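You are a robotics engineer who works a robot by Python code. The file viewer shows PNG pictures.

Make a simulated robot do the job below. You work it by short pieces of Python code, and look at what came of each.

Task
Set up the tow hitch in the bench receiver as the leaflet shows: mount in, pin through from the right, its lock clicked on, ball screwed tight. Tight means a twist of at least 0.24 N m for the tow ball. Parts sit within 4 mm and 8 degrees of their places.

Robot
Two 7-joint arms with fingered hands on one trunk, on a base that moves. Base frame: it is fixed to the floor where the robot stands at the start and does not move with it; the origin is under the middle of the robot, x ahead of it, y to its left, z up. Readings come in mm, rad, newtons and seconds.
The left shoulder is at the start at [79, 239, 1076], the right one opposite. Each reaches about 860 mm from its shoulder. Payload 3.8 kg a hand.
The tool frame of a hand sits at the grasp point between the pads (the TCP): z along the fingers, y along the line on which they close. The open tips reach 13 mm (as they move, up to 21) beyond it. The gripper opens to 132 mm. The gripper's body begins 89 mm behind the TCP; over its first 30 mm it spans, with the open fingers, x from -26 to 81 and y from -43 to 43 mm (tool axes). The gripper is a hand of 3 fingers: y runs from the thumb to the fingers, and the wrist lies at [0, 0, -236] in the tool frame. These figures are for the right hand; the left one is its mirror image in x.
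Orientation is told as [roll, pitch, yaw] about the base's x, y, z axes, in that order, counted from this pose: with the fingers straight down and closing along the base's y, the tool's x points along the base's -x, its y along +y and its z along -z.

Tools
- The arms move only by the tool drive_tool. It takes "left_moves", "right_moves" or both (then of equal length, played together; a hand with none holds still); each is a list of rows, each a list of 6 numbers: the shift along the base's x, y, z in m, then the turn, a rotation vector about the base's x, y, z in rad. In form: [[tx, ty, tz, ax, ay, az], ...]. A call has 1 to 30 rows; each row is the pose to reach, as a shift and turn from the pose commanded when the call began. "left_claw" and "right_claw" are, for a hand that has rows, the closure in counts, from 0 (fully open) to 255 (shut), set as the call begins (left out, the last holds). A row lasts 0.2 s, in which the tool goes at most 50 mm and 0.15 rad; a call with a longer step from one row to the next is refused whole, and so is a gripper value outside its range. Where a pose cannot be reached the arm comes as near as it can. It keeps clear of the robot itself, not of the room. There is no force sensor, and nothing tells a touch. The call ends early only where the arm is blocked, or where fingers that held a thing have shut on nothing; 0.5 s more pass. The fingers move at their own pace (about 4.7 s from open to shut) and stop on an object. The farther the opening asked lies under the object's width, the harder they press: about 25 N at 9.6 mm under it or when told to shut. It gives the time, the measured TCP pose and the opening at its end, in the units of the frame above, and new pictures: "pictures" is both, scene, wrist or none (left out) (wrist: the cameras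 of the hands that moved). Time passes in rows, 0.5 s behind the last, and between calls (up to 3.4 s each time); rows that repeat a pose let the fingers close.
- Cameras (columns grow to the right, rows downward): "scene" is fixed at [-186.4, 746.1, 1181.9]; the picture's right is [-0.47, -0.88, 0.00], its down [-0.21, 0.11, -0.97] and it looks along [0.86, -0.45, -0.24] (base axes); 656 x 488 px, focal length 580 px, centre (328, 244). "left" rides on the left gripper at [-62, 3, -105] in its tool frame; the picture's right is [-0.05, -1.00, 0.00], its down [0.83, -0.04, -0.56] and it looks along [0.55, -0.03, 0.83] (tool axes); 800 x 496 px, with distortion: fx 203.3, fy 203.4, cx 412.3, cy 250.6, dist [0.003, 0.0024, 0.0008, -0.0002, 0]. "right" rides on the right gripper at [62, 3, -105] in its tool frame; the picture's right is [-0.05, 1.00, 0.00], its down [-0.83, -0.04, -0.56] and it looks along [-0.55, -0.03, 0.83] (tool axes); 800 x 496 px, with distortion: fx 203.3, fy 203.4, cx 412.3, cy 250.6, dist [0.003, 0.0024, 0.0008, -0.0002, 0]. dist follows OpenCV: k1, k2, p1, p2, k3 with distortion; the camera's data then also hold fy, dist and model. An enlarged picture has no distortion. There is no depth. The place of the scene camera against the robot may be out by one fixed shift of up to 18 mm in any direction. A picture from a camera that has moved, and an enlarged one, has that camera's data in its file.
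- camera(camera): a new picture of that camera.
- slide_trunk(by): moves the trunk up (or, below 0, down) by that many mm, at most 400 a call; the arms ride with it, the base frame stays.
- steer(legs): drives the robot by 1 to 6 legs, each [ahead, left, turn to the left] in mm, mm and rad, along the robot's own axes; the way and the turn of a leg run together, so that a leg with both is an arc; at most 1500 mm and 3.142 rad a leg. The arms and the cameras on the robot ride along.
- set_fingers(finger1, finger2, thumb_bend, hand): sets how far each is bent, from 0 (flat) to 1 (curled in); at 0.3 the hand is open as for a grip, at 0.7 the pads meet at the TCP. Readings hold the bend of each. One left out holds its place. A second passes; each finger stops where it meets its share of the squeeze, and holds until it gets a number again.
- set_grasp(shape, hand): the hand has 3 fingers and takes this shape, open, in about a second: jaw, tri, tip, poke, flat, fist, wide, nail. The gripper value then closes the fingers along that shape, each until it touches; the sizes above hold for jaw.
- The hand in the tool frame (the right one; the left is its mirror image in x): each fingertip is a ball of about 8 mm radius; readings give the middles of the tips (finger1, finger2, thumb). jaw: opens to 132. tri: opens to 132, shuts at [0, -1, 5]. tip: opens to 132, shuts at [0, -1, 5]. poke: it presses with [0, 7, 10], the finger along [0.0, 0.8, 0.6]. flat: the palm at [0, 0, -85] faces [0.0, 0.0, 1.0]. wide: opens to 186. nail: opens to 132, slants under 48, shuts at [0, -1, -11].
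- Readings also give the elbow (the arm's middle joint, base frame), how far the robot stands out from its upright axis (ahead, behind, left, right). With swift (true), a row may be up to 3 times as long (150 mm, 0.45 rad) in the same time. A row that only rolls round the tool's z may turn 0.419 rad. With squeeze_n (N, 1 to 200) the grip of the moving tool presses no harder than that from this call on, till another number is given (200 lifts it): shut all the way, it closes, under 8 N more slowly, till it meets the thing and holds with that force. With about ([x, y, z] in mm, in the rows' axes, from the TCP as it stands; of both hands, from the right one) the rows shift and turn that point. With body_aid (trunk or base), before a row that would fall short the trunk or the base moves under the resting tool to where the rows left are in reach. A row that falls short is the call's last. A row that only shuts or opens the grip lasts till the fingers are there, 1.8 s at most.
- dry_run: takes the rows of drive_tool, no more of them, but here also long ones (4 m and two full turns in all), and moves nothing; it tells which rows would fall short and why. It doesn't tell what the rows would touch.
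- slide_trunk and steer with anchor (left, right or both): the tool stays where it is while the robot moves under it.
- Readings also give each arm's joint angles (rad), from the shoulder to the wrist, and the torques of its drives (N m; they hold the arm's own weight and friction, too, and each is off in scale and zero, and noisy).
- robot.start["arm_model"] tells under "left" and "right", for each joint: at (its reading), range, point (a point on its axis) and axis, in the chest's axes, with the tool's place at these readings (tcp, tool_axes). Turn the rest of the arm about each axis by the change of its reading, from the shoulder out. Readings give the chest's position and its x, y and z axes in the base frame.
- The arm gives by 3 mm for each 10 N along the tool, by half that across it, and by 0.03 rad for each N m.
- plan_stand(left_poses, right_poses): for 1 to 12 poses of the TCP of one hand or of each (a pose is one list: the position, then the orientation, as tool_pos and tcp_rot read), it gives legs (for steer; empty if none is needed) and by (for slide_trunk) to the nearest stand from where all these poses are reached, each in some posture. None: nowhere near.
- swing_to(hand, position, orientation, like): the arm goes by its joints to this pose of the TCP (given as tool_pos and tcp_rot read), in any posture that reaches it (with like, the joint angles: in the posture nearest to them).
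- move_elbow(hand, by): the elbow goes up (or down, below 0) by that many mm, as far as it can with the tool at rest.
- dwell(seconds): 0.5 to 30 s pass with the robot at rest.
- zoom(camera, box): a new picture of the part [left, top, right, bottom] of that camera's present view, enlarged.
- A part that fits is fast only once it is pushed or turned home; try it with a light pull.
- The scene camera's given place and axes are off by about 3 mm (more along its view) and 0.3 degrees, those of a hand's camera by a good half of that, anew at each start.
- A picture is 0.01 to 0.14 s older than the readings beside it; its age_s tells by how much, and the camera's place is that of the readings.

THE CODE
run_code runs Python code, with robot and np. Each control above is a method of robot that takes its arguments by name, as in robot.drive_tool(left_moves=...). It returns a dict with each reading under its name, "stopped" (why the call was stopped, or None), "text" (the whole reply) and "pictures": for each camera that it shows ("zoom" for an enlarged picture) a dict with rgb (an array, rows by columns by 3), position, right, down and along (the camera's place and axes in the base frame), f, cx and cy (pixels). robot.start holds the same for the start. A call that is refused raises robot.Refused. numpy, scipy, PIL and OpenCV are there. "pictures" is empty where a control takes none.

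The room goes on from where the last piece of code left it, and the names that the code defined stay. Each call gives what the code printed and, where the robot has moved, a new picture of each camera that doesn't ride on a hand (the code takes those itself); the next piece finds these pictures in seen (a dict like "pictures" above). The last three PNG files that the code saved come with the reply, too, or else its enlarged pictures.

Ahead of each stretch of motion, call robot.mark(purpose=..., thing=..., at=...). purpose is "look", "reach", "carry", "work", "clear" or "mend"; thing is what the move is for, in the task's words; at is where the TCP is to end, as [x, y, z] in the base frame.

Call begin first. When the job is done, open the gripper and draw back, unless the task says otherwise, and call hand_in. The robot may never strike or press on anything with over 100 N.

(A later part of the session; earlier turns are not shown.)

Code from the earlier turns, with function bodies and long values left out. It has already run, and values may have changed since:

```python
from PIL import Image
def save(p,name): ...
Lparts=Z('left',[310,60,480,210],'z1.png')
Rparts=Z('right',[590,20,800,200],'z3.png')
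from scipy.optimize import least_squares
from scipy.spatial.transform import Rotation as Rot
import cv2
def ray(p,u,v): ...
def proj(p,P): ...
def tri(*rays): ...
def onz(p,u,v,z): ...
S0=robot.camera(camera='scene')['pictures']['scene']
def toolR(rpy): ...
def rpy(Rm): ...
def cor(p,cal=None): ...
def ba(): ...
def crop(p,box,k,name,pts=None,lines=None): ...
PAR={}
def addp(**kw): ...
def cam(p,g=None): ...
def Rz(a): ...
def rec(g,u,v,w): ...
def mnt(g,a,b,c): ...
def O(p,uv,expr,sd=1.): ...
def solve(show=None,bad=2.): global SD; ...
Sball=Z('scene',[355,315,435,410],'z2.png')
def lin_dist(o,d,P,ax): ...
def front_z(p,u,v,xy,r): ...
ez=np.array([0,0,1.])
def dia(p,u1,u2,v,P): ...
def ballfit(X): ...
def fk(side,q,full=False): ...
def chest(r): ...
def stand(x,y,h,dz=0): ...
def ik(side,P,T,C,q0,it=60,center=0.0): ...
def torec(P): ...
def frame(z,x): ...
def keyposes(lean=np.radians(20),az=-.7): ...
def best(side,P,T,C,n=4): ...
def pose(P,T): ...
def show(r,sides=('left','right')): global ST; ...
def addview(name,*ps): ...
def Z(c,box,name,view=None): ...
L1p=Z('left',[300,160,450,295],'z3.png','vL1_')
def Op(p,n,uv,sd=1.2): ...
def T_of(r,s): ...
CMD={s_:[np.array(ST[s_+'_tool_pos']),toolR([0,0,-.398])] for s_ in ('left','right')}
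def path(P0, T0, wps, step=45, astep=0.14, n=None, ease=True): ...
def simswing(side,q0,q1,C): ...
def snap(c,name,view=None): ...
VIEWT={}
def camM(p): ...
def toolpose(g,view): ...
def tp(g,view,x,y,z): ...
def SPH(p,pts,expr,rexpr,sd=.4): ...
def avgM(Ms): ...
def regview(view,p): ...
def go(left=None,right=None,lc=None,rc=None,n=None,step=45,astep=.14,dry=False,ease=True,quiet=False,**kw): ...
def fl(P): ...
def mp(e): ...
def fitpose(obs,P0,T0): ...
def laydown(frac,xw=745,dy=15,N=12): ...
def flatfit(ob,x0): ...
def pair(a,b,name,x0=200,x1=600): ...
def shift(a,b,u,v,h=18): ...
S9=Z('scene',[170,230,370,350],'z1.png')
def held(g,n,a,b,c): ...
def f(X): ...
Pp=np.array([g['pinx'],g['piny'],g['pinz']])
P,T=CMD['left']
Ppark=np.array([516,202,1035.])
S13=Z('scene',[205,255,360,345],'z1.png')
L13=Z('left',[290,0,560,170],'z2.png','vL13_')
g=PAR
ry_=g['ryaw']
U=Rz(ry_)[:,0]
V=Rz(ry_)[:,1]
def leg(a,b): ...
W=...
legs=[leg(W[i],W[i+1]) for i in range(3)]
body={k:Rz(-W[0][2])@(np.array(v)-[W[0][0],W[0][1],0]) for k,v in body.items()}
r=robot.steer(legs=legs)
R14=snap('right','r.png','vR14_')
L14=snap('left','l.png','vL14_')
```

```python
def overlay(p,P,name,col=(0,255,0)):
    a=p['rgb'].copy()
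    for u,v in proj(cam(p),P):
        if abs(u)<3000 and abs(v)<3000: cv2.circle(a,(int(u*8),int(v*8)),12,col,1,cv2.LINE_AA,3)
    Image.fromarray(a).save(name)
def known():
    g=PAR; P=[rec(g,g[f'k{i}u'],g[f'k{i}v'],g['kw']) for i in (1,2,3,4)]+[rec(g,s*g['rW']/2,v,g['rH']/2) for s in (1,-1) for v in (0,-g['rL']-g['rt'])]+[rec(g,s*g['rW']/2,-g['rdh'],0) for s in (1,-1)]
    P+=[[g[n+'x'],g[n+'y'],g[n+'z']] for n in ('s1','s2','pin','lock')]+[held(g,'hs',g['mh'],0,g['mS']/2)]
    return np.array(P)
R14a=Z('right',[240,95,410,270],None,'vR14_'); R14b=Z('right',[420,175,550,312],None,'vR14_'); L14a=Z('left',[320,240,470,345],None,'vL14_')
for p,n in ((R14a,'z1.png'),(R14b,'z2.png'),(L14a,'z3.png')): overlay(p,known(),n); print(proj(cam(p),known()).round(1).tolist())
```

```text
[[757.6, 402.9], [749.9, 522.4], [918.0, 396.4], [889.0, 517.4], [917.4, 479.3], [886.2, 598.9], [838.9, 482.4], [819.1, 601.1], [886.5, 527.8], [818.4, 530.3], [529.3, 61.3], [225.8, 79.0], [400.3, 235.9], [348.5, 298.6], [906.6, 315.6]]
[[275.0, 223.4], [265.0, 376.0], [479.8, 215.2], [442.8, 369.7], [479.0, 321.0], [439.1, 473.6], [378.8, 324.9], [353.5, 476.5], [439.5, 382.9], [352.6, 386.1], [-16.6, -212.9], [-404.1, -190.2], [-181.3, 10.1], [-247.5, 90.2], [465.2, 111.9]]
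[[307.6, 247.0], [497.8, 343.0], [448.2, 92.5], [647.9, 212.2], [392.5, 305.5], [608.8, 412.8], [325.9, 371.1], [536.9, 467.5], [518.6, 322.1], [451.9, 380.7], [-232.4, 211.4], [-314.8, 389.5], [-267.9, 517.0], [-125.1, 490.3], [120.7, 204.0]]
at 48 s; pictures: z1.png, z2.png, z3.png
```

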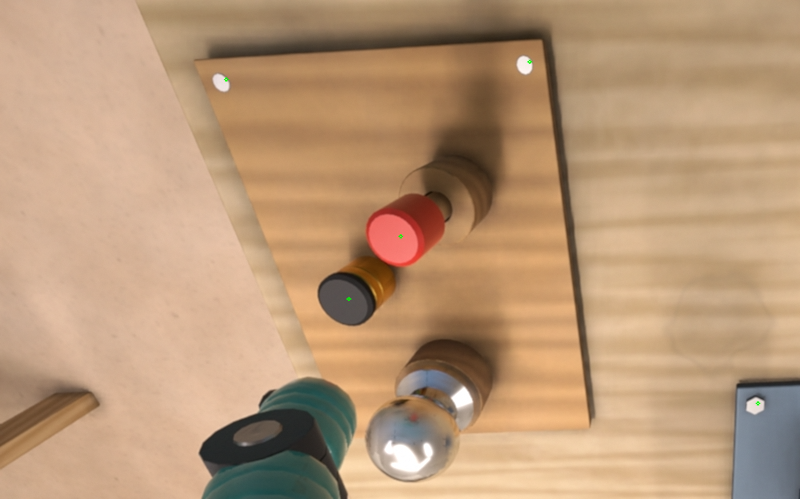

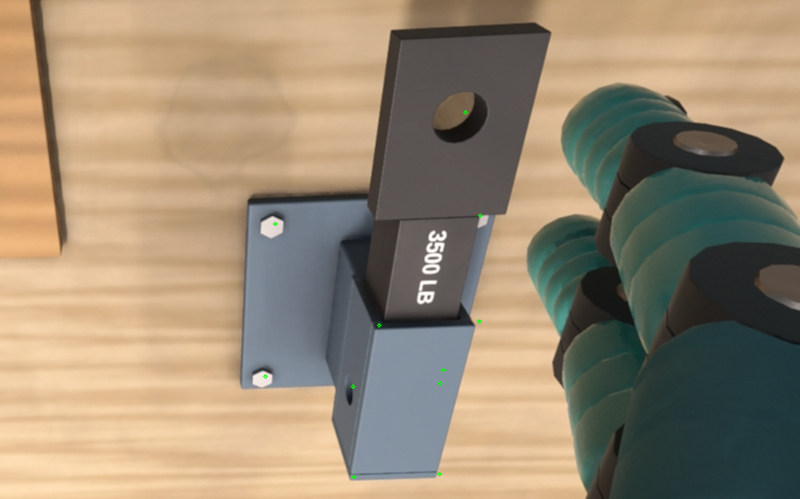

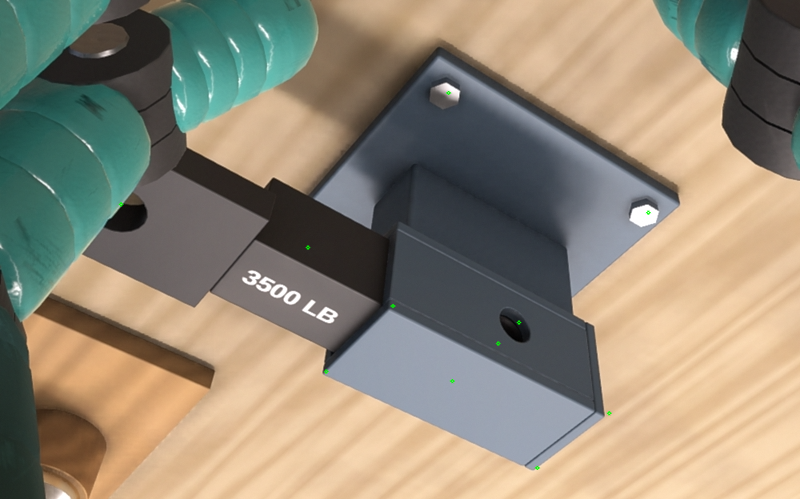

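```python
addp(ox=(0.,1.),oy=(0.,1.))
POST=set(['vR14_','vL14_'])
def cam(p,g=None):
    g=g or PAR
    c=np.array([g[f"{p['cam']}{i}"] for i in range(6)])
    if 'view' in p: c=c+np.array([g[f"{p['view']}{i}"] for i in range(6)])
    q=cor(p,{p['cam']:c})
    if p.get('view') in POST: q['position']=q['position']+[g['ox'],g['oy'],0]
    return q
def tp(g,view,x,y,z):
    P,T=toolpose(g,view); return P+T@np.array([x,y,z])+(np.array([g['ox'],g['oy'],0]) if view in POST else 0)
regview('vR14_',R14); regview('vL14_',L14)
for n,uv in (('s1',(524.5,65)),('s2',(221,82.5)),('pin',(394.5,238)),('lock',(345,300.5)),('bFL',(542.5,39.5)),('bFR',(589.5,429))): Op(R14a,n,uv)
for uv,e in [((272,227),'k1u,k1v,kw'),((261.5,379.5),'k2u,k2v,kw'),((373,328),'-rW/2,0,rH/2'),((474.5,324),'rW/2,0,rH/2'),((349.5,479),'-rW/2,-rL-rt,rH/2'),((436,476.5),'rW/2,-rL-rt,rH/2')]: O(R14b,uv,f'rec(g,{e})',1.2)
for uv,e in [((459.5,116.5),'mh,0,mS/2'),((550.5,32),'mPL,-mPW/2,mS/2'),((400,40),'mPL,mPW/2,mS/2'),((375,220),'0,mPW/2,mS/2'),((506,214),'0,-mPW/2,mS/2')]: O(R14b,uv,f"held(g,'hs',{e})",1.2)
for uv,e in [((444.5,96.5),'k3u,k3v,kw'),((644.5,215),'k4u,k4v,kw'),((389.5,308),'rW/2,0,rH/2'),((323,373),'-rW/2,0,rH/2'),((534,470),'-rW/2,-rL-rt,rH/2'),((605.5,415.5),'rW/2,-rL-rt,rH/2'),((515,325),'rW/2,-rdh,0')]: O(L14a,uv,f'rec(g,{e})',1.2)
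O(L14a,(196,307),"held(g,'hs',0,mPW/2,mS/2)",1.2)
SPH(R14b,[(561,135),(635,84),(582,98),(575,168)],"tp(g,'vR14_',12,74,4.6)",'tipr',.6)
SPH(R14b,[(527,262),(585,214.5),(545,227)],"tp(g,'vR14_',-12,74,4.6)",'tipr',.6)
SPH(R14a,[(356,415),(308,377.5),(342,389)],"tp(g,'vR14_',0,-75,3.7)",'tipr',.6)
addp(ballx=346.,bally=363.,ballz=907.,ballr=23.6)
B="np.array([ballx,bally,ballz])"
SPH(Sball,[(225.5,128),(431.5,130),(329,25.5),(256,56),(401,56)],B,'ballr');SPH(Lparts,[(499,285),(616,290),(556,224.5),(557,354)],B,'ballr',.7);SPH(Rparts,[(656,272),(595,236),(500,374),(442,335)],B,'ballr',.7);SPH(R14a,[(365.5,440),(460,435),(412,482)],B,'ballr',.7);SPH(L1p,[(453,288),(552,288),(502,337.5)],B,'ballr',.7)
solve(show=['left','r','o','hs','pin','lock','ball','z','vR14','vL14']); g=PAR
```

```text
cost 70.58286098226299 n 388
left0=0.325±0.33, left1=1.901±0.35, left2=1.794±0.37, left3=-0.002538±0.0012, left4=-0.0006319±0.0013, left5=-0.0007932±0.0012, right0=-2.158±0.38, right1=0.1083±0.39, right2=1.011±0.5, right3=0.0003088±0.0015, right4=-0.002247±0.0015, right5=-0.0008262±0.0013, zt=820.9±0.49, zb=832.1±0.53, rx=597.6±0.37, ry=374.3±0.33, ryaw=0.1878±0.0017, rz=895.8±0.43, rW=42.6±0.13, rH=42.31±0.14, rt=4.566±0.095, rL=91.62±0.17, rdh=54.65±0.16, rD=15.8±0.32, lockx=303.2±0.49, locky=421.2±0.47, lockz=871.4±0.54, pinx=355.4±0.47, piny=476.1±0.45, pinz=929.8±0.53, hsu=0.2044±0.29, hsv=49.49±0.23, hsw=-1.712±0.2, hsa=-0.02178±0.0034, hsb=0.004483±0.0045, hsc=-0.00596±0.0035, vR14_0=0.1884±0.45, vR14_1=-0.1726±0.43, vR14_2=0.05619±0.41, vR14_3=0.001205±0.0015, vR14_4=0.0005386±0.0015, vR14_5=0.0002543±0.0014, vL14_0=0.1218±0.45, vL14_1=-0.02633±0.45, vL14_2=-0.02068±0.46, vL14_3=0.0005468±0.0014, vL14_4=0.0006082±0.0015, vL14_5=-0.0004274±0.0016, ox=1.135±0.61, oy=0.3168±0.59, ballx=345.9±0.44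, bally=362.8±0.41, ballz=907±0.54, ballr=23.58±0.17
at 48 s; pictures: none, as the robot has not moved
```

```python
ry_=g['ryaw']; U=Rz(ry_)[:,0]; V=Rz(ry_)[:,1]; RR=Rz(ry_)
def od(): return np.array([PAR['ox'],PAR['oy'],0])
h=ST['robot x, y, heading'][2]
CMD={'left':[np.array(ST['left_tool_pos']),toolR([0,0,1.76+h+.401])],'right':[np.array(ST['right_tool_pos']),toolR([0,0,h])]}
tau=.17
Tpp=frame(-ez*np.cos(tau)-U*np.sin(tau),U); Tpi=frame(U*np.cos(tau)-ez*np.sin(tau),ez)
Pp=np.array([g['pinx'],g['piny'],g['pinz']])
Gp=np.array([Pp[0],Pp[1],915.5])-Tpp@[0,1.6,4.4]-od()
def pinpose(u): return rec(PAR,u,-54.9,.4)-Tpi@[0,1.6,4.4]-od()
def slerp(T0,T1,s): return Rot.from_rotvec(s*Rot.from_matrix(T1@T0.T).as_rotvec()).as_matrix()@T0
seqR=[(Gp+ez*55,Tpp),(Gp,Tpp),(Gp+ez*55,Tpp),(rec(g,-150,60,95),slerp(Tpp,Tpi,.2)),(rec(g,-125,-45,60),slerp(Tpp,Tpi,.6)),(pinpose(-118),Tpi),(pinpose(-39),Tpi)]
def predict(side,seq):
    q=np.array(ST[side+'_joint angles']); P0,T0=CMD[side]; C=chest(ST); rows=[]
    Pp_,Tp_=P0,T0
    for P,T in seq:
        for s in np.linspace(0,1,9)[1:]:
            q,e,m,el=ik(side,Pp_+(P-Pp_)*s,slerp(Tp_,T,s),C,q,20,0)
        for s in (.5,1): rows.append([*map(float,(Pp_+(P-Pp_)*s-P0)/1000),*map(float,Rot.from_matrix(slerp(Tp_,T,s)@T0.T).as_rotvec())])
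        print(torec(P).round(),q.round(2),round(e,3),'elbow',torec(el).round(),'wrist',torec(P-236*T[:,2]).round()); Pp_,Tp_=P,T
    return rows
rows=predict('right',seqR); print(robot.dry_run(right_moves=rows)['text'])
```

```text
[-219.  147.   79.] [ 2.09  0.89 -1.11  2.11  1.9  -1.87  1.74] 0.0 elbow [-474.  128.  266.] wrist [-179.  147.  312.]
[-219.  147.   24.] [ 2.    0.87 -1.18  2.16  1.77 -1.8   1.75] 0.0 elbow [-477.  123.  234.] wrist [-179.  147.  257.]
[-219.  147.   79.] [ 2.09  0.89 -1.11  2.11  1.9  -1.87  1.74] 0.0 elbow [-474.  128.  266.] wrist [-179.  147.  312.]
[-150.   60.   95.] [ 2.03  0.83 -1.03  1.8   1.78 -1.69  1.46] 0.0 elbow [-464.  120.  245.] wrist [-184.   60.  329.]
[-125.  -45.   60.] [ 1.65  0.88 -0.81  1.56  1.82 -1.23  0.97] 0.0 elbow [-511.  138.  144.] wrist [-290.  -45.  229.]
[-124.  -53.    1.] [ 1.17  0.7  -0.52  1.43  2.14 -1.    0.35] 0.0 elbow [-512.  199.    2.] wrist [-356.  -53.   41.]
[-45. -53.   1.] [ 1.26  0.57 -0.61  1.39  2.05 -0.89  0.4 ] 0.0 elbow [-463.  177.    2.] wrist [-277.  -53.   41.]
every row is in reach
right fingertips at the last pose, as now bent (base frame): [[586.0, 241.0, 908.0], [581.0, 241.0, 884.0], [555.0, 387.0, 897.0]]
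at 48 s; pictures: scene
```

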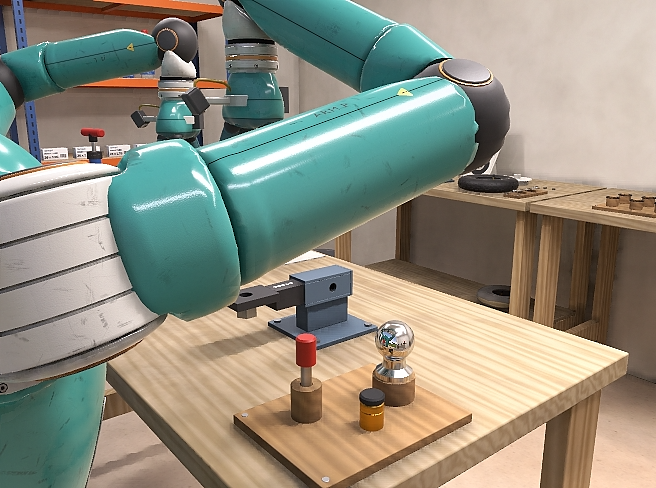

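```python
robot.mark(purpose='reach',thing='pin',at=fl(Gp))
r=go(right=[(Gp+ez*75+U*20,slerp(CMD['right'][1],Tpp,.75)),(Gp+ez*32,Tpp)],rc=172)
POST.add('vR15_'); R15=snap('right','r.png','vR15_'); R15a=Z('right',[310,130,510,270],None,'vR15_'); overlay(R15a,known(),'z1.png'); S15=Z('scene',[250,260,380,420],'z2.png')
print(proj(cam(R15a),Pp))
```

```text
t 51.8 stopped None base [368.9, 851.9, -1.375] chest [376.1, 814.5, 1081.7]
right [355.5, 475.9, 953.7] [0.003, -0.171, -2.964] rec [-218.8  145.    57.9] w 43.4 [[12.1, 29.0, 5.2], [-11.8, 28.2, 5.2], [-0.4, -29.7, 3.7]]
   q [2.306, 0.949, -1.424, 2.138, 1.939, -1.613, 1.674] tau [13.07, 4.1, 6.38, -0.86, 0.07, -0.33, -0.18] elbow [101.5, 426.6, 1212.3]
[[423.597 311.478]]
at 52 s; pictures: scene, r.png, z1.png, z2.png
```

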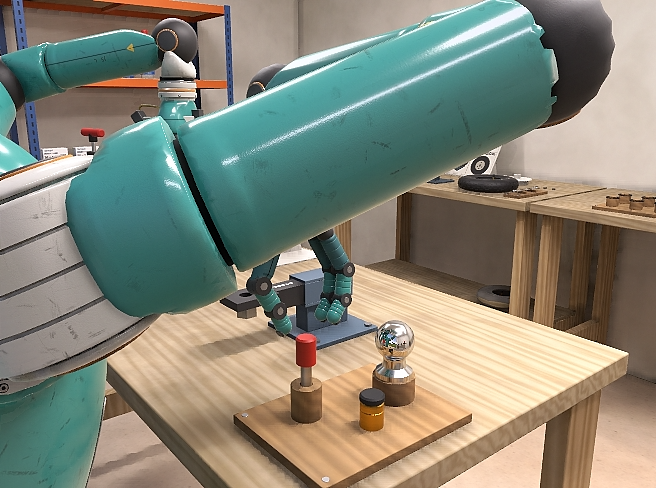

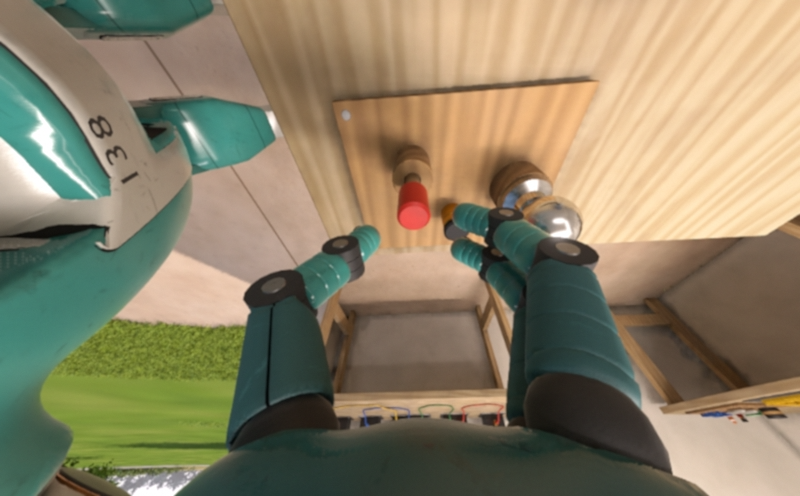

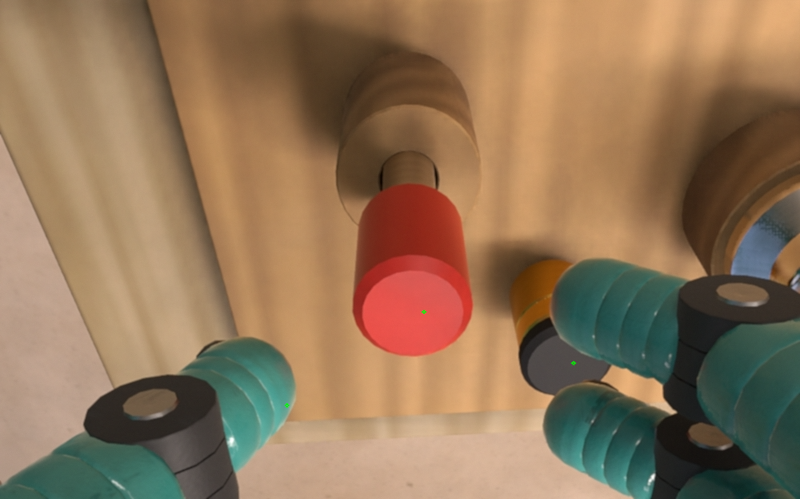

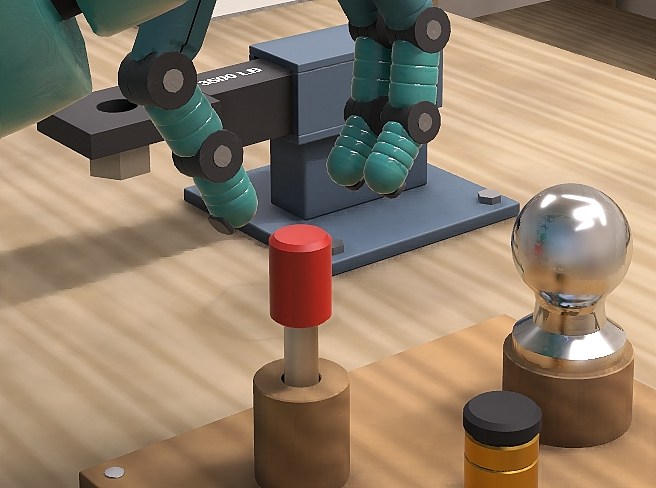

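```python
regview('vR15_',R15); print(VIEWT['vR15_'][0],CMD['right'][0],ST['right_tool_pos'])
Op(R15a,'pin',(412,312),1); Op(R15,'s1',(346,116),.6); Op(R15,'bFR',(599,81),1); Op(R15,'bFL',(333,102),1)
addp(f15y=(29.,1.),t15y=(-30.,1.))
SPH(R15a,[(551,305),(602,258.5),(567,271),(565,342)],"tp(g,'vR15_',12,f15y,4.8)",'tipr',.5)
SPH(R15a,[(543,422),(586,382),(556,393),(556,453)],"tp(g,'vR15_',-12,f15y,4.8)",'tipr',.5)
SPH(R15a,[(296,386),(248,337.5),(283,353)],"tp(g,'vR15_',0,t15y,3.7)",'tipr',.5)
O(S15,(345.5,167),"tp(g,'vR15_',12,f15y,4.8)",1.5);O(S15,(384,175),"tp(g,'vR15_',-12,f15y,4.8)",1.5);O(S15,(236,206.5),"tp(g,'vR15_',0,t15y,3.7)",1.5)
solve(show=['right','o','pin','f15','t15','vR15']); g=PAR
Pp=np.array([g['pinx'],g['piny'],g['pinz']])
Pt=tp(g,'vR15_',0,0,0); print('true-cmd',RR.T@(Pt-CMD['right'][0]), 'pin in tool',toolpose(g,'vR15_')[1].T@(Pp-Pt))
```

```text
[354.336 476.438 952.558] [354.69  477.519 951.837] [355.5, 475.9, 953.7]
cost 83.10664279458298 n 413
right0=-1.914±0.34, right1=0.1501±0.28, right2=0.5781±0.41, right3=0.0002057±0.0014, right4=-0.002713±0.0014, right5=-0.0004829±0.0012, pinx=355.4±0.45, piny=476.6±0.42, pinz=930.1±0.45, ox=1.121±0.51, oy=-0.2568±0.49, vR15_0=0.5744±0.41, vR15_1=-0.1469±0.38, vR15_2=0.2132±0.38, vR15_3=-0.0001138±0.0018, vR15_4=0.001166±0.0017, vR15_5=0.000734±0.0017, f15y=29±0.33, t15y=-29.49±0.42
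true-cmd [ 0.408 -2.178  0.485] pin in tool [ 3.871 -1.227 21.888]
at 52 s; pictures: none, as the robot has not moved
```

```python
Gp=CMD['right'][0]+V*2.5+U*.8-ez*32
r=go(right=[(Gp,Tpp)],n=4,rc=188)
R16a=Z('right',[310,130,510,270],'z1.png')
r=go(right=[(Gp,Tpp)],rc=255,n=1)
R17a=Z('right',[310,130,510,270],'z2.png'); S17=Z('scene',[250,290,370,420],'z3.png')
```

```text
t 53.0 stopped None base [368.9, 851.9, -1.375] chest [376.0, 814.5, 1081.7]
right [355.8, 479.1, 919.6] [0.002, -0.171, -2.96] rec [-218.   147.9   23.4] w 35.2 [[11.8, 25.7, 5.3], [-12.3, 25.1, 5.4], [-0.4, -26.5, 4.6]]
   q [2.25, 0.925, -1.459, 2.169, 1.862, -1.567, 1.707] tau [12.74, 3.42, 6.03, -0.62, 0.04, -0.24, -0.09] elbow [105.6, 422.0, 1195.0]
t 54.7 stopped None base [368.9, 851.9, -1.375] chest [376.0, 814.5, 1081.7]
right [355.8, 479.0, 919.3] [0.002, -0.171, -2.96] rec [-218.1  147.8   23.1] w 15.8 [[12.8, 11.9, 4.5], [-11.8, 13.6, 5.4], [0.0, -16.2, 3.0]]
   q [2.25, 0.925, -1.459, 2.169, 1.862, -1.567, 1.709] tau [13.06, 4.05, 6.68, -0.68, 0.18, -0.36, -0.15] elbow [105.6, 422.0, 1195.0]
at 55 s; pictures: scene, z1.png, z2.png, z3.png
```

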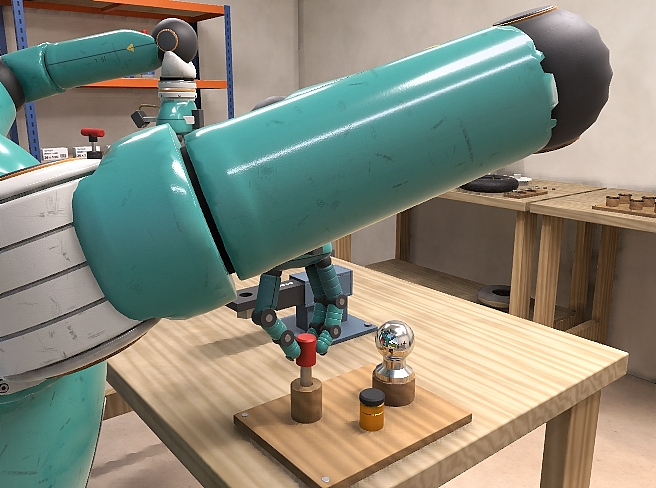

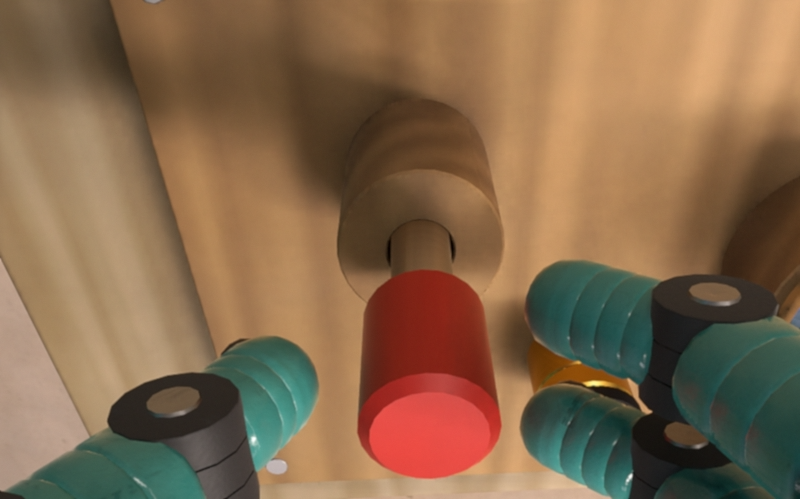

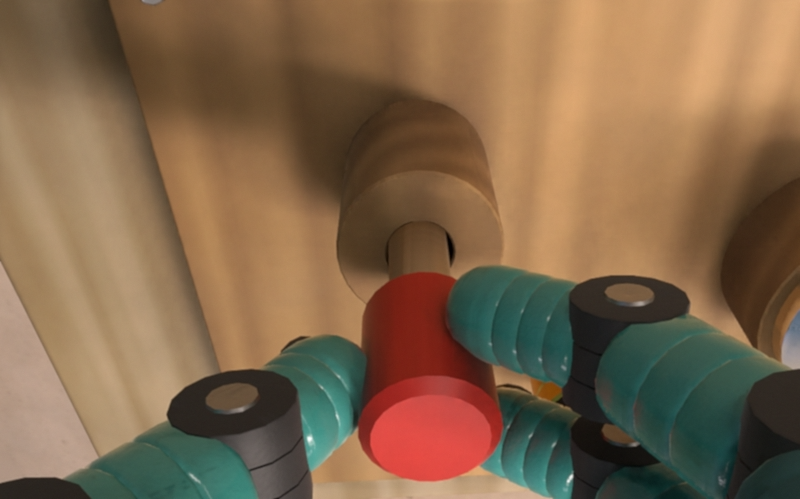

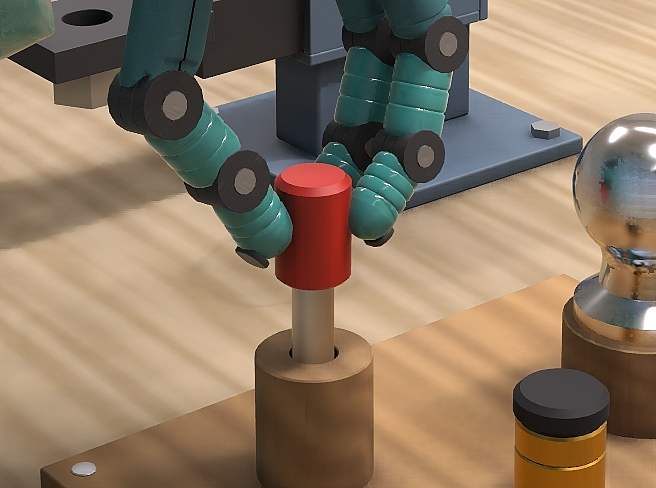

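```python
robot.mark(purpose='carry',thing='pin',at=fl(pinpose(-39)))
r=go(right=[(Gp+ez*55,Tpp)],n=5)
POST.add('vR18_'); R18a=Z('right',[310,130,510,270],'z2.png','vR18_'); S18=Z('scene',[260,280,360,385],'z3.png'); regview('vR18_',R18a)
```

```text
t 56.1 stopped None base [368.9, 851.9, -1.375] chest [376.0, 814.0, 1082.3]
right [356.3, 479.0, 975.9] [0.002, -0.171, -2.96] rec [-217.6  147.7   79.7] w 15.2 [[12.8, 11.9, 4.5], [-11.8, 13.6, 5.4], [0.0, -16.2, 3.0]]
   q [2.339, 0.958, -1.398, 2.117, 1.988, -1.644, 1.658] tau [13.21, 3.87, 6.59, -1.7, 0.14, -0.39, -0.18] elbow [101.1, 432.1, 1223.4]
at 56 s; pictures: scene, z2.png, z3.png
```

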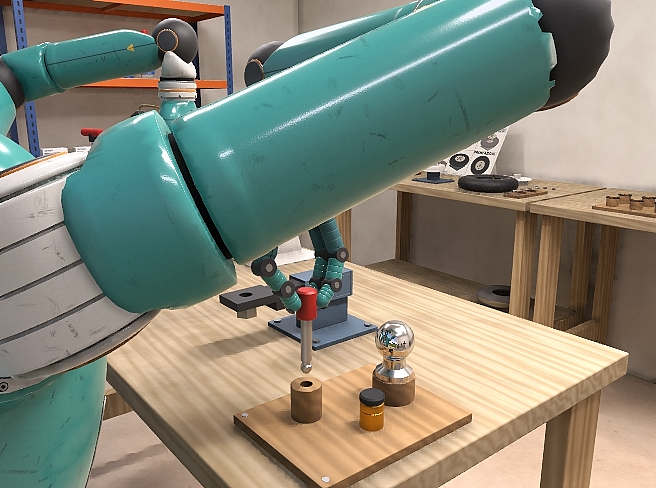

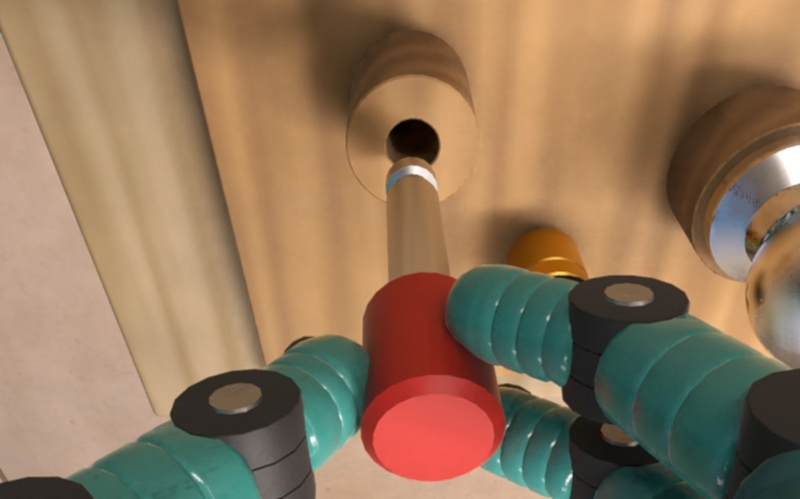

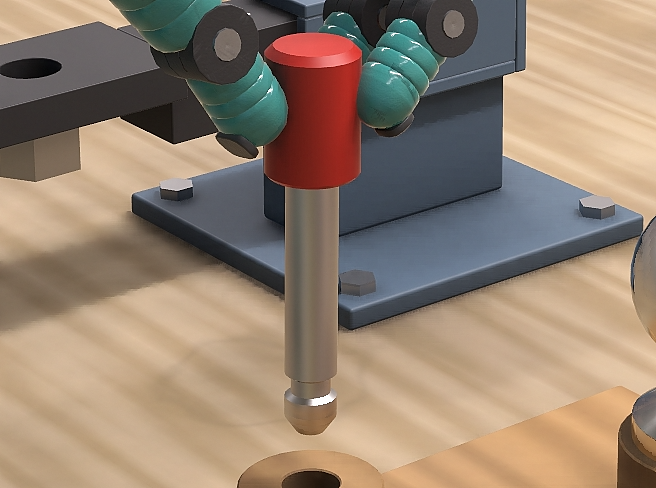

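```python
def revres(p,uv,kind,s,r,P,A):
    c=cam(p) if 'cam' in p and not p.get('done') else p
    if kind=='pt': return proj(c,P+A*s)[0]-uv
    o,d=ray(c,*uv)
    if kind=='side':
        return [(abs(lin_dist(o,d,P,A))-r)*c['f']/np.linalg.norm(P+A*s-o)]
    e1=np.cross(A,[.3,.5,.8]);e1/=np.linalg.norm(e1);e2=np.cross(A,e1); t=np.linspace(0,2*np.pi,361)
    q=proj(c,P+A*s+r*(np.outer(np.cos(t),e1)+np.outer(np.sin(t),e2))); i=np.argmin(np.linalg.norm((q[:-1]+q[1:])/2-uv,axis=1))
    tg=q[i+1]-q[i]; n=np.array([tg[1],-tg[0]]);n/=np.linalg.norm(n)
    if n@(q[i]-q.mean(0))<0:n=-n
    return [(np.array(uv)-q[i])@n]
def revfit(feats,P0,A0,free={}):
    A0=np.array(A0,float); e1=np.cross(A0,[.3,.5,.8]);e1/=np.linalg.norm(e1);e2=np.cross(A0,e1); ks=list(free)
    def un(X):
        A=A0+e1*X[3]+e2*X[4]; return np.array(P0)+X[:3],A/np.linalg.norm(A),{k:free[k]+x for k,x in zip(ks,X[5:])}
    def f(X):
        P,A,d=un(X); return np.concatenate([revres(p,uv,k,d.get(s,s),d.get(r,r),P,A) for p,uv,k,s,r in feats]+[X[5:]/3])
    s=least_squares(f,np.zeros(5+len(ks)),x_scale='jac',diff_step=None); print('res',s.fun.round(1)); print('sd',np.sqrt(np.diag(np.linalg.pinv(s.jac.T@s.jac))).round(3)); return un(s.x)
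fe=[(S18,(313.5,45.5),'pt',0,0),(S18,(264,165),'side',28,11.5),(S18,(361,160),'side',28,11.5),(S18,(312,188.5),'rim','hl',11.5),(S18,(285,200),'side',40,'r'),(S18,(339,200),'side',40,'r'),(S18,(285,365),'side',80,'r'),(S18,(336.5,365),'side',80,'r'),(S18,(311,382.5),'rim','g0','r'),(S18,(311,406.5),'rim','g1','r'),(S18,(311,420),'rim','g2','r'),(S18,(310.5,435),'rim','L',3.7),
(R18a,(435,437),'pt',0,0),(R18a,(386.5,200),'side',80,'r'),(R18a,(439.5,200),'side',80,'r'),(R18a,(388,275),'side',45,'r'),(R18a,(449,272),'side',45,'r'),(R18a,(412,157),'rim','g2','r'),(R18a,(412,175),'rim','g0','r'),(R18a,(425,272.5),'rim','hl',11.5)]
P,A,d=revfit(fe,Pp+ez*55,-ez,dict(hl=31.6,r=6.3,g0=83,g1=89,g2=93,L=97)); print(P,RR.T@A,d); PIN=d
Pt=tp(g,'vR18_',0,0,0); Tt=toolpose(g,'vR18_')[1]; pinP,pinA=Tt.T@(P-Pt),Tt.T@A; print(pinP,pinA)
```

```text
res [ 0.8  0.4 -0.2 -0.3  0.7  0.2  0.2 -1.8  0.5 -0.2 -0.  -0.5 -0.  -1.2  0.5  0.3 -0.3  1.  -1.2  1.1  0.4 -1.  -0.2  0.  -0.3 -0.3 -0.4 -0.1]
sd [0.166 0.118 0.179 0.003 0.002 0.262 0.083 0.301 0.323 0.305 0.322]
[354.514 474.943 984.728] [ 0.003  0.025 -1.   ] {'hl': np.float64(30.85058925371053), 'r': np.float64(6.3509152829206394), 'g0': np.float64(82.04411609754501), 'g1': np.float64(88.18280867411346), 'g2': np.float64(91.7994503873985), 'L': np.float64(96.83899393435723)}
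[-3.621  1.522 -9.365] [ 0.17  -0.026  0.985]
at 56 s; pictures: none, as the robot has not moved
```

```python
def align(T,a,target):
    w=np.cross(T@a,target); return Rot.from_rotvec(w/np.linalg.norm(w)*np.arcsin(np.linalg.norm(w))).as_matrix()@T
Tpi=align(Tpi,pinA,U)
def pinpose(utip): return rec(PAR,utip-PIN['L'],-54.9,.4)-Tpi@pinP-od()
def lockT(az,t=.17):
    c=Rz(ry_+az)[:,0]; return frame(-ez*np.cos(t)-c*np.sin(t),-c)
Tlp=lockT(np.radians(62))
wr=[(rec(g,-160,65,92),slerp(Tpp,Tpi,.2)),(rec(g,-128,-50,62),slerp(Tpp,Tpi,.6)),(pinpose(-33),Tpi)]
wl=[(rec(g,60,150,125),slerp(CMD['left'][1],Tlp,.4))]
go(right=wr,left=wl,dry=True)
robot.mark(purpose='carry',thing='pin',at=fl(pinpose(-33)))
r=go(right=wr,left=wl)
print(torec(r['right_elbow']))
POST.update(['vR19_','vL19_']); R19=snap('right','r.png','vR19_'); L19=snap('left','l.png','vL19_'); R19a=Z('right',[310,130,510,270],'z2.png','vR19_'); regview('vR19_',R19)
```

```text
15 every row is in reach
left fingertips at the last pose, as now bent (base frame): [[611.0, 560.0, 1015.0], [598.0, 540.0, 1017.0], [655.0, 516.0, 1018.0]]
right fingertips at the last pose, as now bent (base frame): [[498.0, 288.0, 910.0], [495.0, 285.0, 886.0], [490.0, 315.0, 898.0]]
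t 59.5 stopped None base [368.9, 851.9, -1.375] chest [375.9, 814.0, 1082.6]
left [629.5, 533.5, 1021.2] [-0.01, 0.06, 0.971] rec [ 61.  150.5 125. ] w 41.7 [[-11.9, 30.2, 6.2], [12.1, 29.0, 4.9], [0.4, -31.5, 3.6]]
   q [2.47, 1.527, -1.482, 2.286, -1.049, 1.546, 2.058] tau [8.06, -1.76, 4.28, -2.49, 0.09, -0.03, -0.09] elbow [886.3, 707.9, 1234.7]
right [490.7, 298.4, 899.3] [-0.039, 1.4, -3.021] rec [-119.1  -54.7    3.1] w 15.2 [[12.8, 11.9, 4.5], [-11.8, 13.6, 5.4], [0.0, -16.2, 3.0]]
   q [1.258, 0.838, -0.756, 1.47, 2.379, -0.827, 0.246] tau [15.14, 6.87, 7.55, 4.15, 0.9, 0.18, -0.12] elbow [37.0, 459.4, 934.4]
[-534.944  187.894   38.237]
at 60 s; pictures: scene, r.png, l.png, z2.png
```

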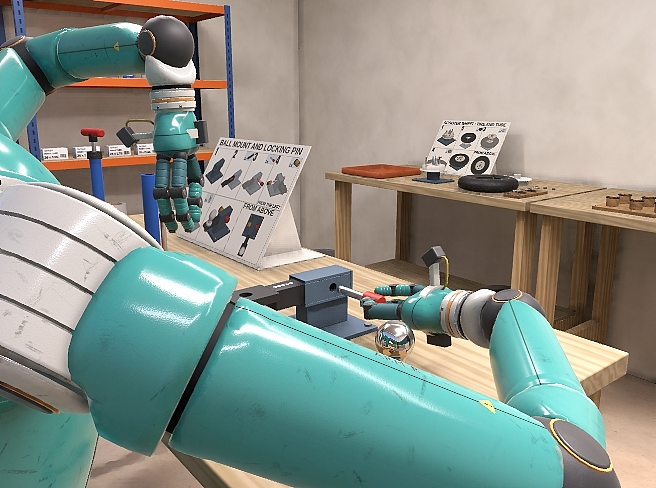

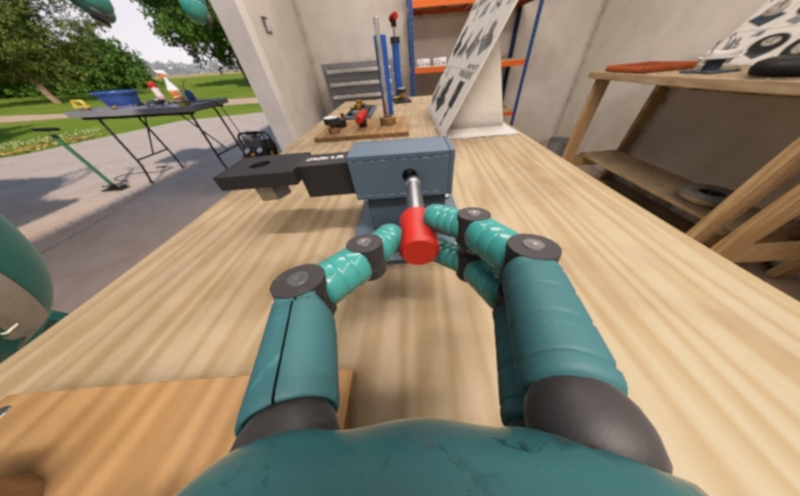

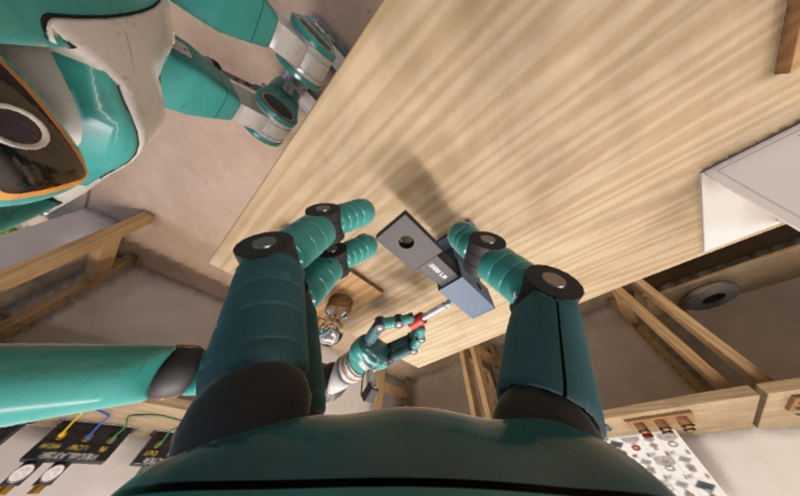

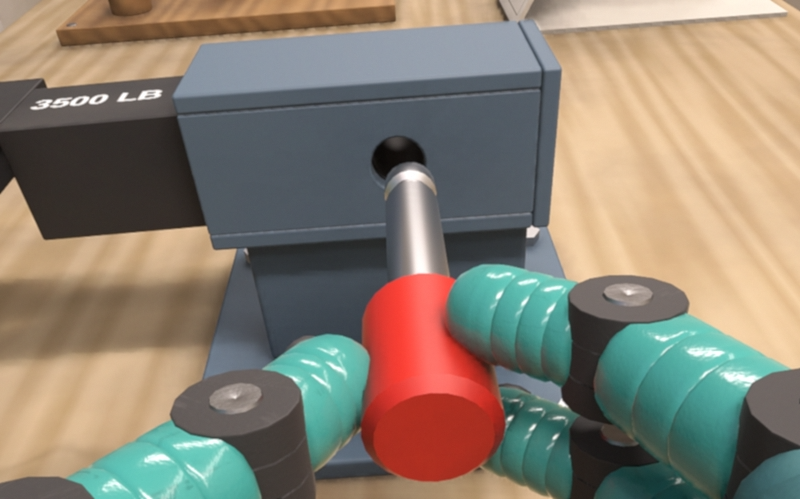

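```python
S19=Z('scene',[310,265,400,325],'z3.png'); L19a=Z('left',[380,270,510,350],None,'vL19_')
Pl=np.array([g['lockx'],g['locky'],g['lockz']])
Gl=np.array([Pl[0],Pl[1],857.])-Tlp@[0,1.2,4.6]-od()
wl=[(rec(g,-215,128,88),Tlp),(Gl+ez*36,Tlp)]
go(left=wl+[(Gl,Tlp)],dry=True)
_=predict('left',wl+[(Gl,Tlp)])
Bc=np.array([g['ballx'],g['bally'],g['ballz']]); print('ball in tool',Tlp.T@(Bc-Gl),'stand',Tlp.T@(np.array([Pp[0],Pp[1],872])-Gl))
```

```text
12 every row is in reach
left fingertips at the last pose, as now bent (base frame): [[279.0, 442.0, 854.0], [272.0, 420.0, 859.0], [333.0, 413.0, 858.0]]
[-215.  128.   88.] [ 2.55  0.65 -1.55  1.89 -1.21  1.28  2.81] 0.0 elbow [ 98. 155. 375.] wrist [-196.  163.  321.]
[-280.  102.    1.] [ 2.44  0.39 -1.64  1.66 -1.34  1.18  2.81] 0.0 elbow [ 25. 137. 321.] wrist [-261.  137.  234.]
[-280.  102.  -35.] [ 2.39  0.36 -1.69  1.66 -1.4   1.12  2.85] 0.0 elbow [ 19. 131. 303.] wrist [-261.  137.  198.]
ball in tool [ 50.953 -58.078 -37.712] stand [-64.735 -33.514 -21.732]
at 60 s; pictures: scene, z3.png
```

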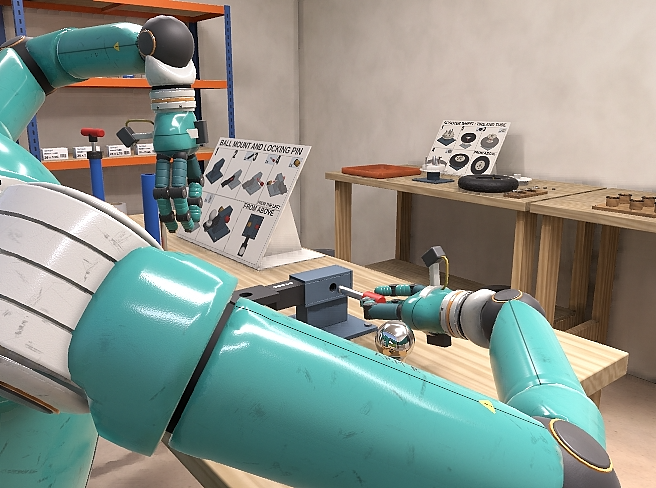

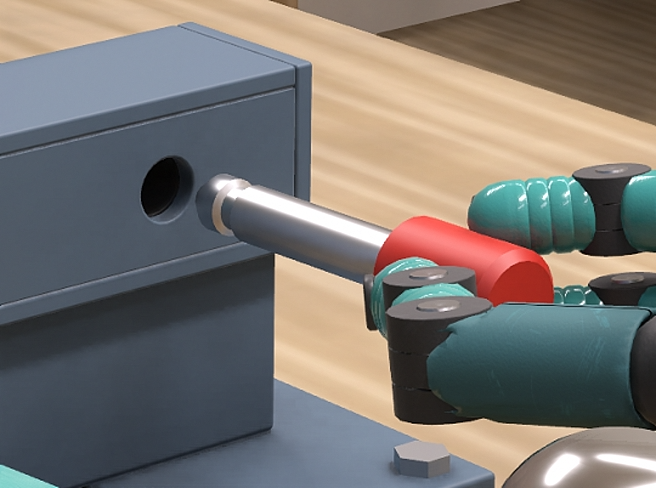

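```python
robot.mark(purpose='reach',thing='lock',at=fl(Gl))
wl=[(rec(g,-180,135,100),slerp(CMD['left'][1],Tlp,.85)),(Gl+ez*85+U*12+V*6,Tlp),(Gl+ez*34,Tlp)]
r=go(left=wl)
show(r,('right',))
POST.add('vL20_'); L20=snap('left','l.png','vL20_'); L20a=Z('left',[310,130,510,270],None,'vL20_'); overlay(L20a,known(),'z1.png'); regview('vL20_',L20)
print(proj(cam(L20a),Pl))
```

```text
t 62.1 stopped None base [368.9, 851.9, -1.375] chest [376.0, 813.0, 1081.5]
left [305.0, 423.1, 896.2] [-0.001, 0.163, 1.259] rec [-278.4  102.4    0. ] w 41.7 [[-11.9, 30.2, 6.2], [12.1, 29.0, 4.9], [0.4, -31.5, 3.6]]
   q [2.447, 0.393, -1.655, 1.658, -1.325, 1.169, 2.794] tau [13.72, 6.2, 5.3, -1.24, -0.17, -0.14, 0.01] elbow [595.5, 514.0, 1218.8]
t 62.1 stopped None base [368.9, 851.9, -1.375] chest [376.0, 813.0, 1081.5]
right [490.8, 298.5, 899.0] [-0.045, 1.397, -3.026] rec [-119.   -54.6    2.8] w 15.2 [[12.8, 11.9, 4.5], [-11.8, 13.6, 5.4], [0.0, -16.2, 3.0]]
   q [1.262, 0.841, -0.757, 1.475, 2.379, -0.824, 0.253] tau [14.84, 6.92, 7.73, 3.68, 0.98, 0.05, -0.22] elbow [37.7, 457.7, 936.0]
[[401.084 291.01 ]]
at 62 s; pictures: scene, l.png, z1.png
```

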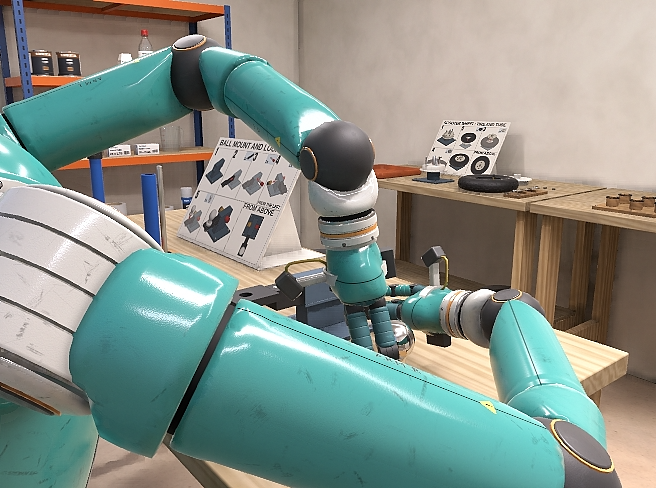

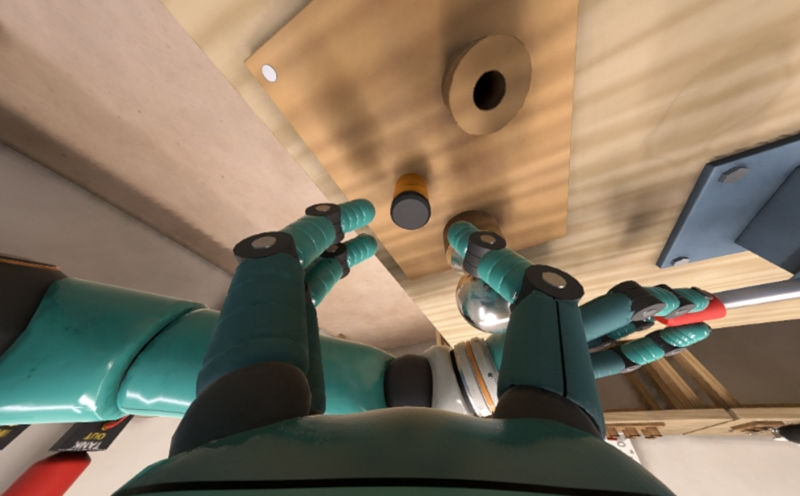

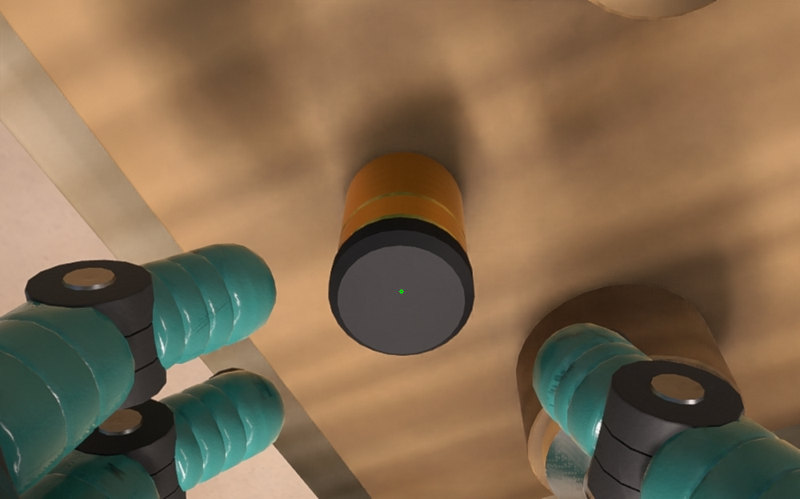

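```python
fe=[(L20a,uv,'rim',0,'r') for uv in ((337,300),(465,299),(401,245),(401,354.5))]+[(L20a,(329,290),'side',3,14.2),(L20a,(475,290),'side',3,14.2)]
def f(X): return np.concatenate([revres(p,uv,k,s,X[2] if r_=='r' else r_,np.array([X[0],X[1],Pl[2]]),-ez) for p,uv,k,s,r_ in fe])
s_=least_squares(f,[Pl[0],Pl[1],12.5]); print(s_.x,s_.fun); c_=proj(cam(L20a),[*s_.x[:2],Pl[2]])[0]; print(c_)
Op(L20a,'lock',c_,1); Op(L20,'s2',(269,73.5),.7); Op(L20,'bFR',(567,234),1)
addp(f20y=(29.5,1.),t20y=(-31.,1.),f20z=(6.,1.))
SPH(L20a,[(276,282),(226,243),(260,256),(262,311)],"tp(g,'vL20_',-12,f20y,f20z)",'tipr',.5)
SPH(L20a,[(284,410),(274,385),(270,438)],"tp(g,'vL20_',12,f20y,5)",'tipr',.5)
SPH(L20a,[(533,372),(578,323.5),(547,339)],"tp(g,'vL20_',0,t20y,3.7)",'tipr',.5)
solve(show=['left','o','lock','f20','t20','vL20']); g=PAR
Pl=np.array([g['lockx'],g['locky'],g['lockz']])
Pt=tp(g,'vL20_',0,0,0); Tt=toolpose(g,'vL20_')[1]; print('true-cmd',RR.T@(Pt-CMD['left'][0]))
want=np.array([Pl[0],Pl[1],857.])-Tt@[0,1.0,4.6]; print('move',want-Pt)
```

```text
[302.477 418.822  12.409] [ 0.342 -0.645  0.166  0.196 -0.36   0.683]
[401.478 303.039]
cost 95.8333277151382 n 429
left0=0.3077±0.3, left1=2.172±0.27, left2=1.38±0.33, left3=-0.002442±0.0012, left4=-0.0008373±0.0012, left5=-0.0004443±0.0011, lockx=303±0.44, locky=421.1±0.43, lockz=872.2±0.43, ox=1.186±0.46, oy=0.1512±0.45, vL20_0=-0.04537±0.4, vL20_1=-0.8963±0.38, vL20_2=-0.129±0.42, vL20_3=0.001828±0.0018, vL20_4=-0.0006561±0.0017, vL20_5=0.0006071±0.0018, f20y=29.5±0.34, t20y=-29.82±0.45, f20z=4.965±0.73
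true-cmd [0.994 0.079 0.991]
move [ -0.145  -0.9   -34.985]
at 62 s; pictures: none, as the robot has not moved
```

```python
Gl=CMD['left'][0]+[-.15,-1.0,-34.5]
r=go(left=[(Gl,Tlp)],n=4)
L21a=Z('left',[310,150,510,290],'z1.png')
r=go(left=[(Gl,Tlp)],lc=255,n=1)
L22a=Z('left',[310,150,510,290],'z2.png')
```

```text
t 63.3 stopped None base [368.9, 851.9, -1.375] chest [376.1, 813.1, 1081.5]
left [305.3, 422.2, 861.8] [-0.001, 0.165, 1.259] rec [-278.2  101.5  -34.6] w 41.7 [[-11.9, 30.2, 6.2], [12.1, 29.0, 4.9], [0.4, -31.5, 3.6]]
   q [2.4, 0.361, -1.696, 1.658, -1.386, 1.119, 2.824] tau [13.72, 5.36, 5.13, -1.56, -0.16, -0.11, -0.03] elbow [592.3, 503.9, 1198.1]
t 65.0 stopped None base [368.9, 851.9, -1.375] chest [376.1, 813.1, 1081.5]
left [305.5, 422.2, 861.8] [-0.001, 0.165, 1.259] rec [-278.   101.5  -34.6] w 17.0 [[-12.6, 16.4, 5.9], [12.4, 15.9, 4.4], [-0.4, -16.4, 4.1]]
   q [2.4, 0.361, -1.696, 1.66, -1.386, 1.119, 2.824] tau [13.79, 5.27, 5.5, -1.82, -0.04, -0.13, -0.08] elbow [592.3, 503.9, 1198.1]
at 65 s; pictures: scene, z1.png, z2.png
```

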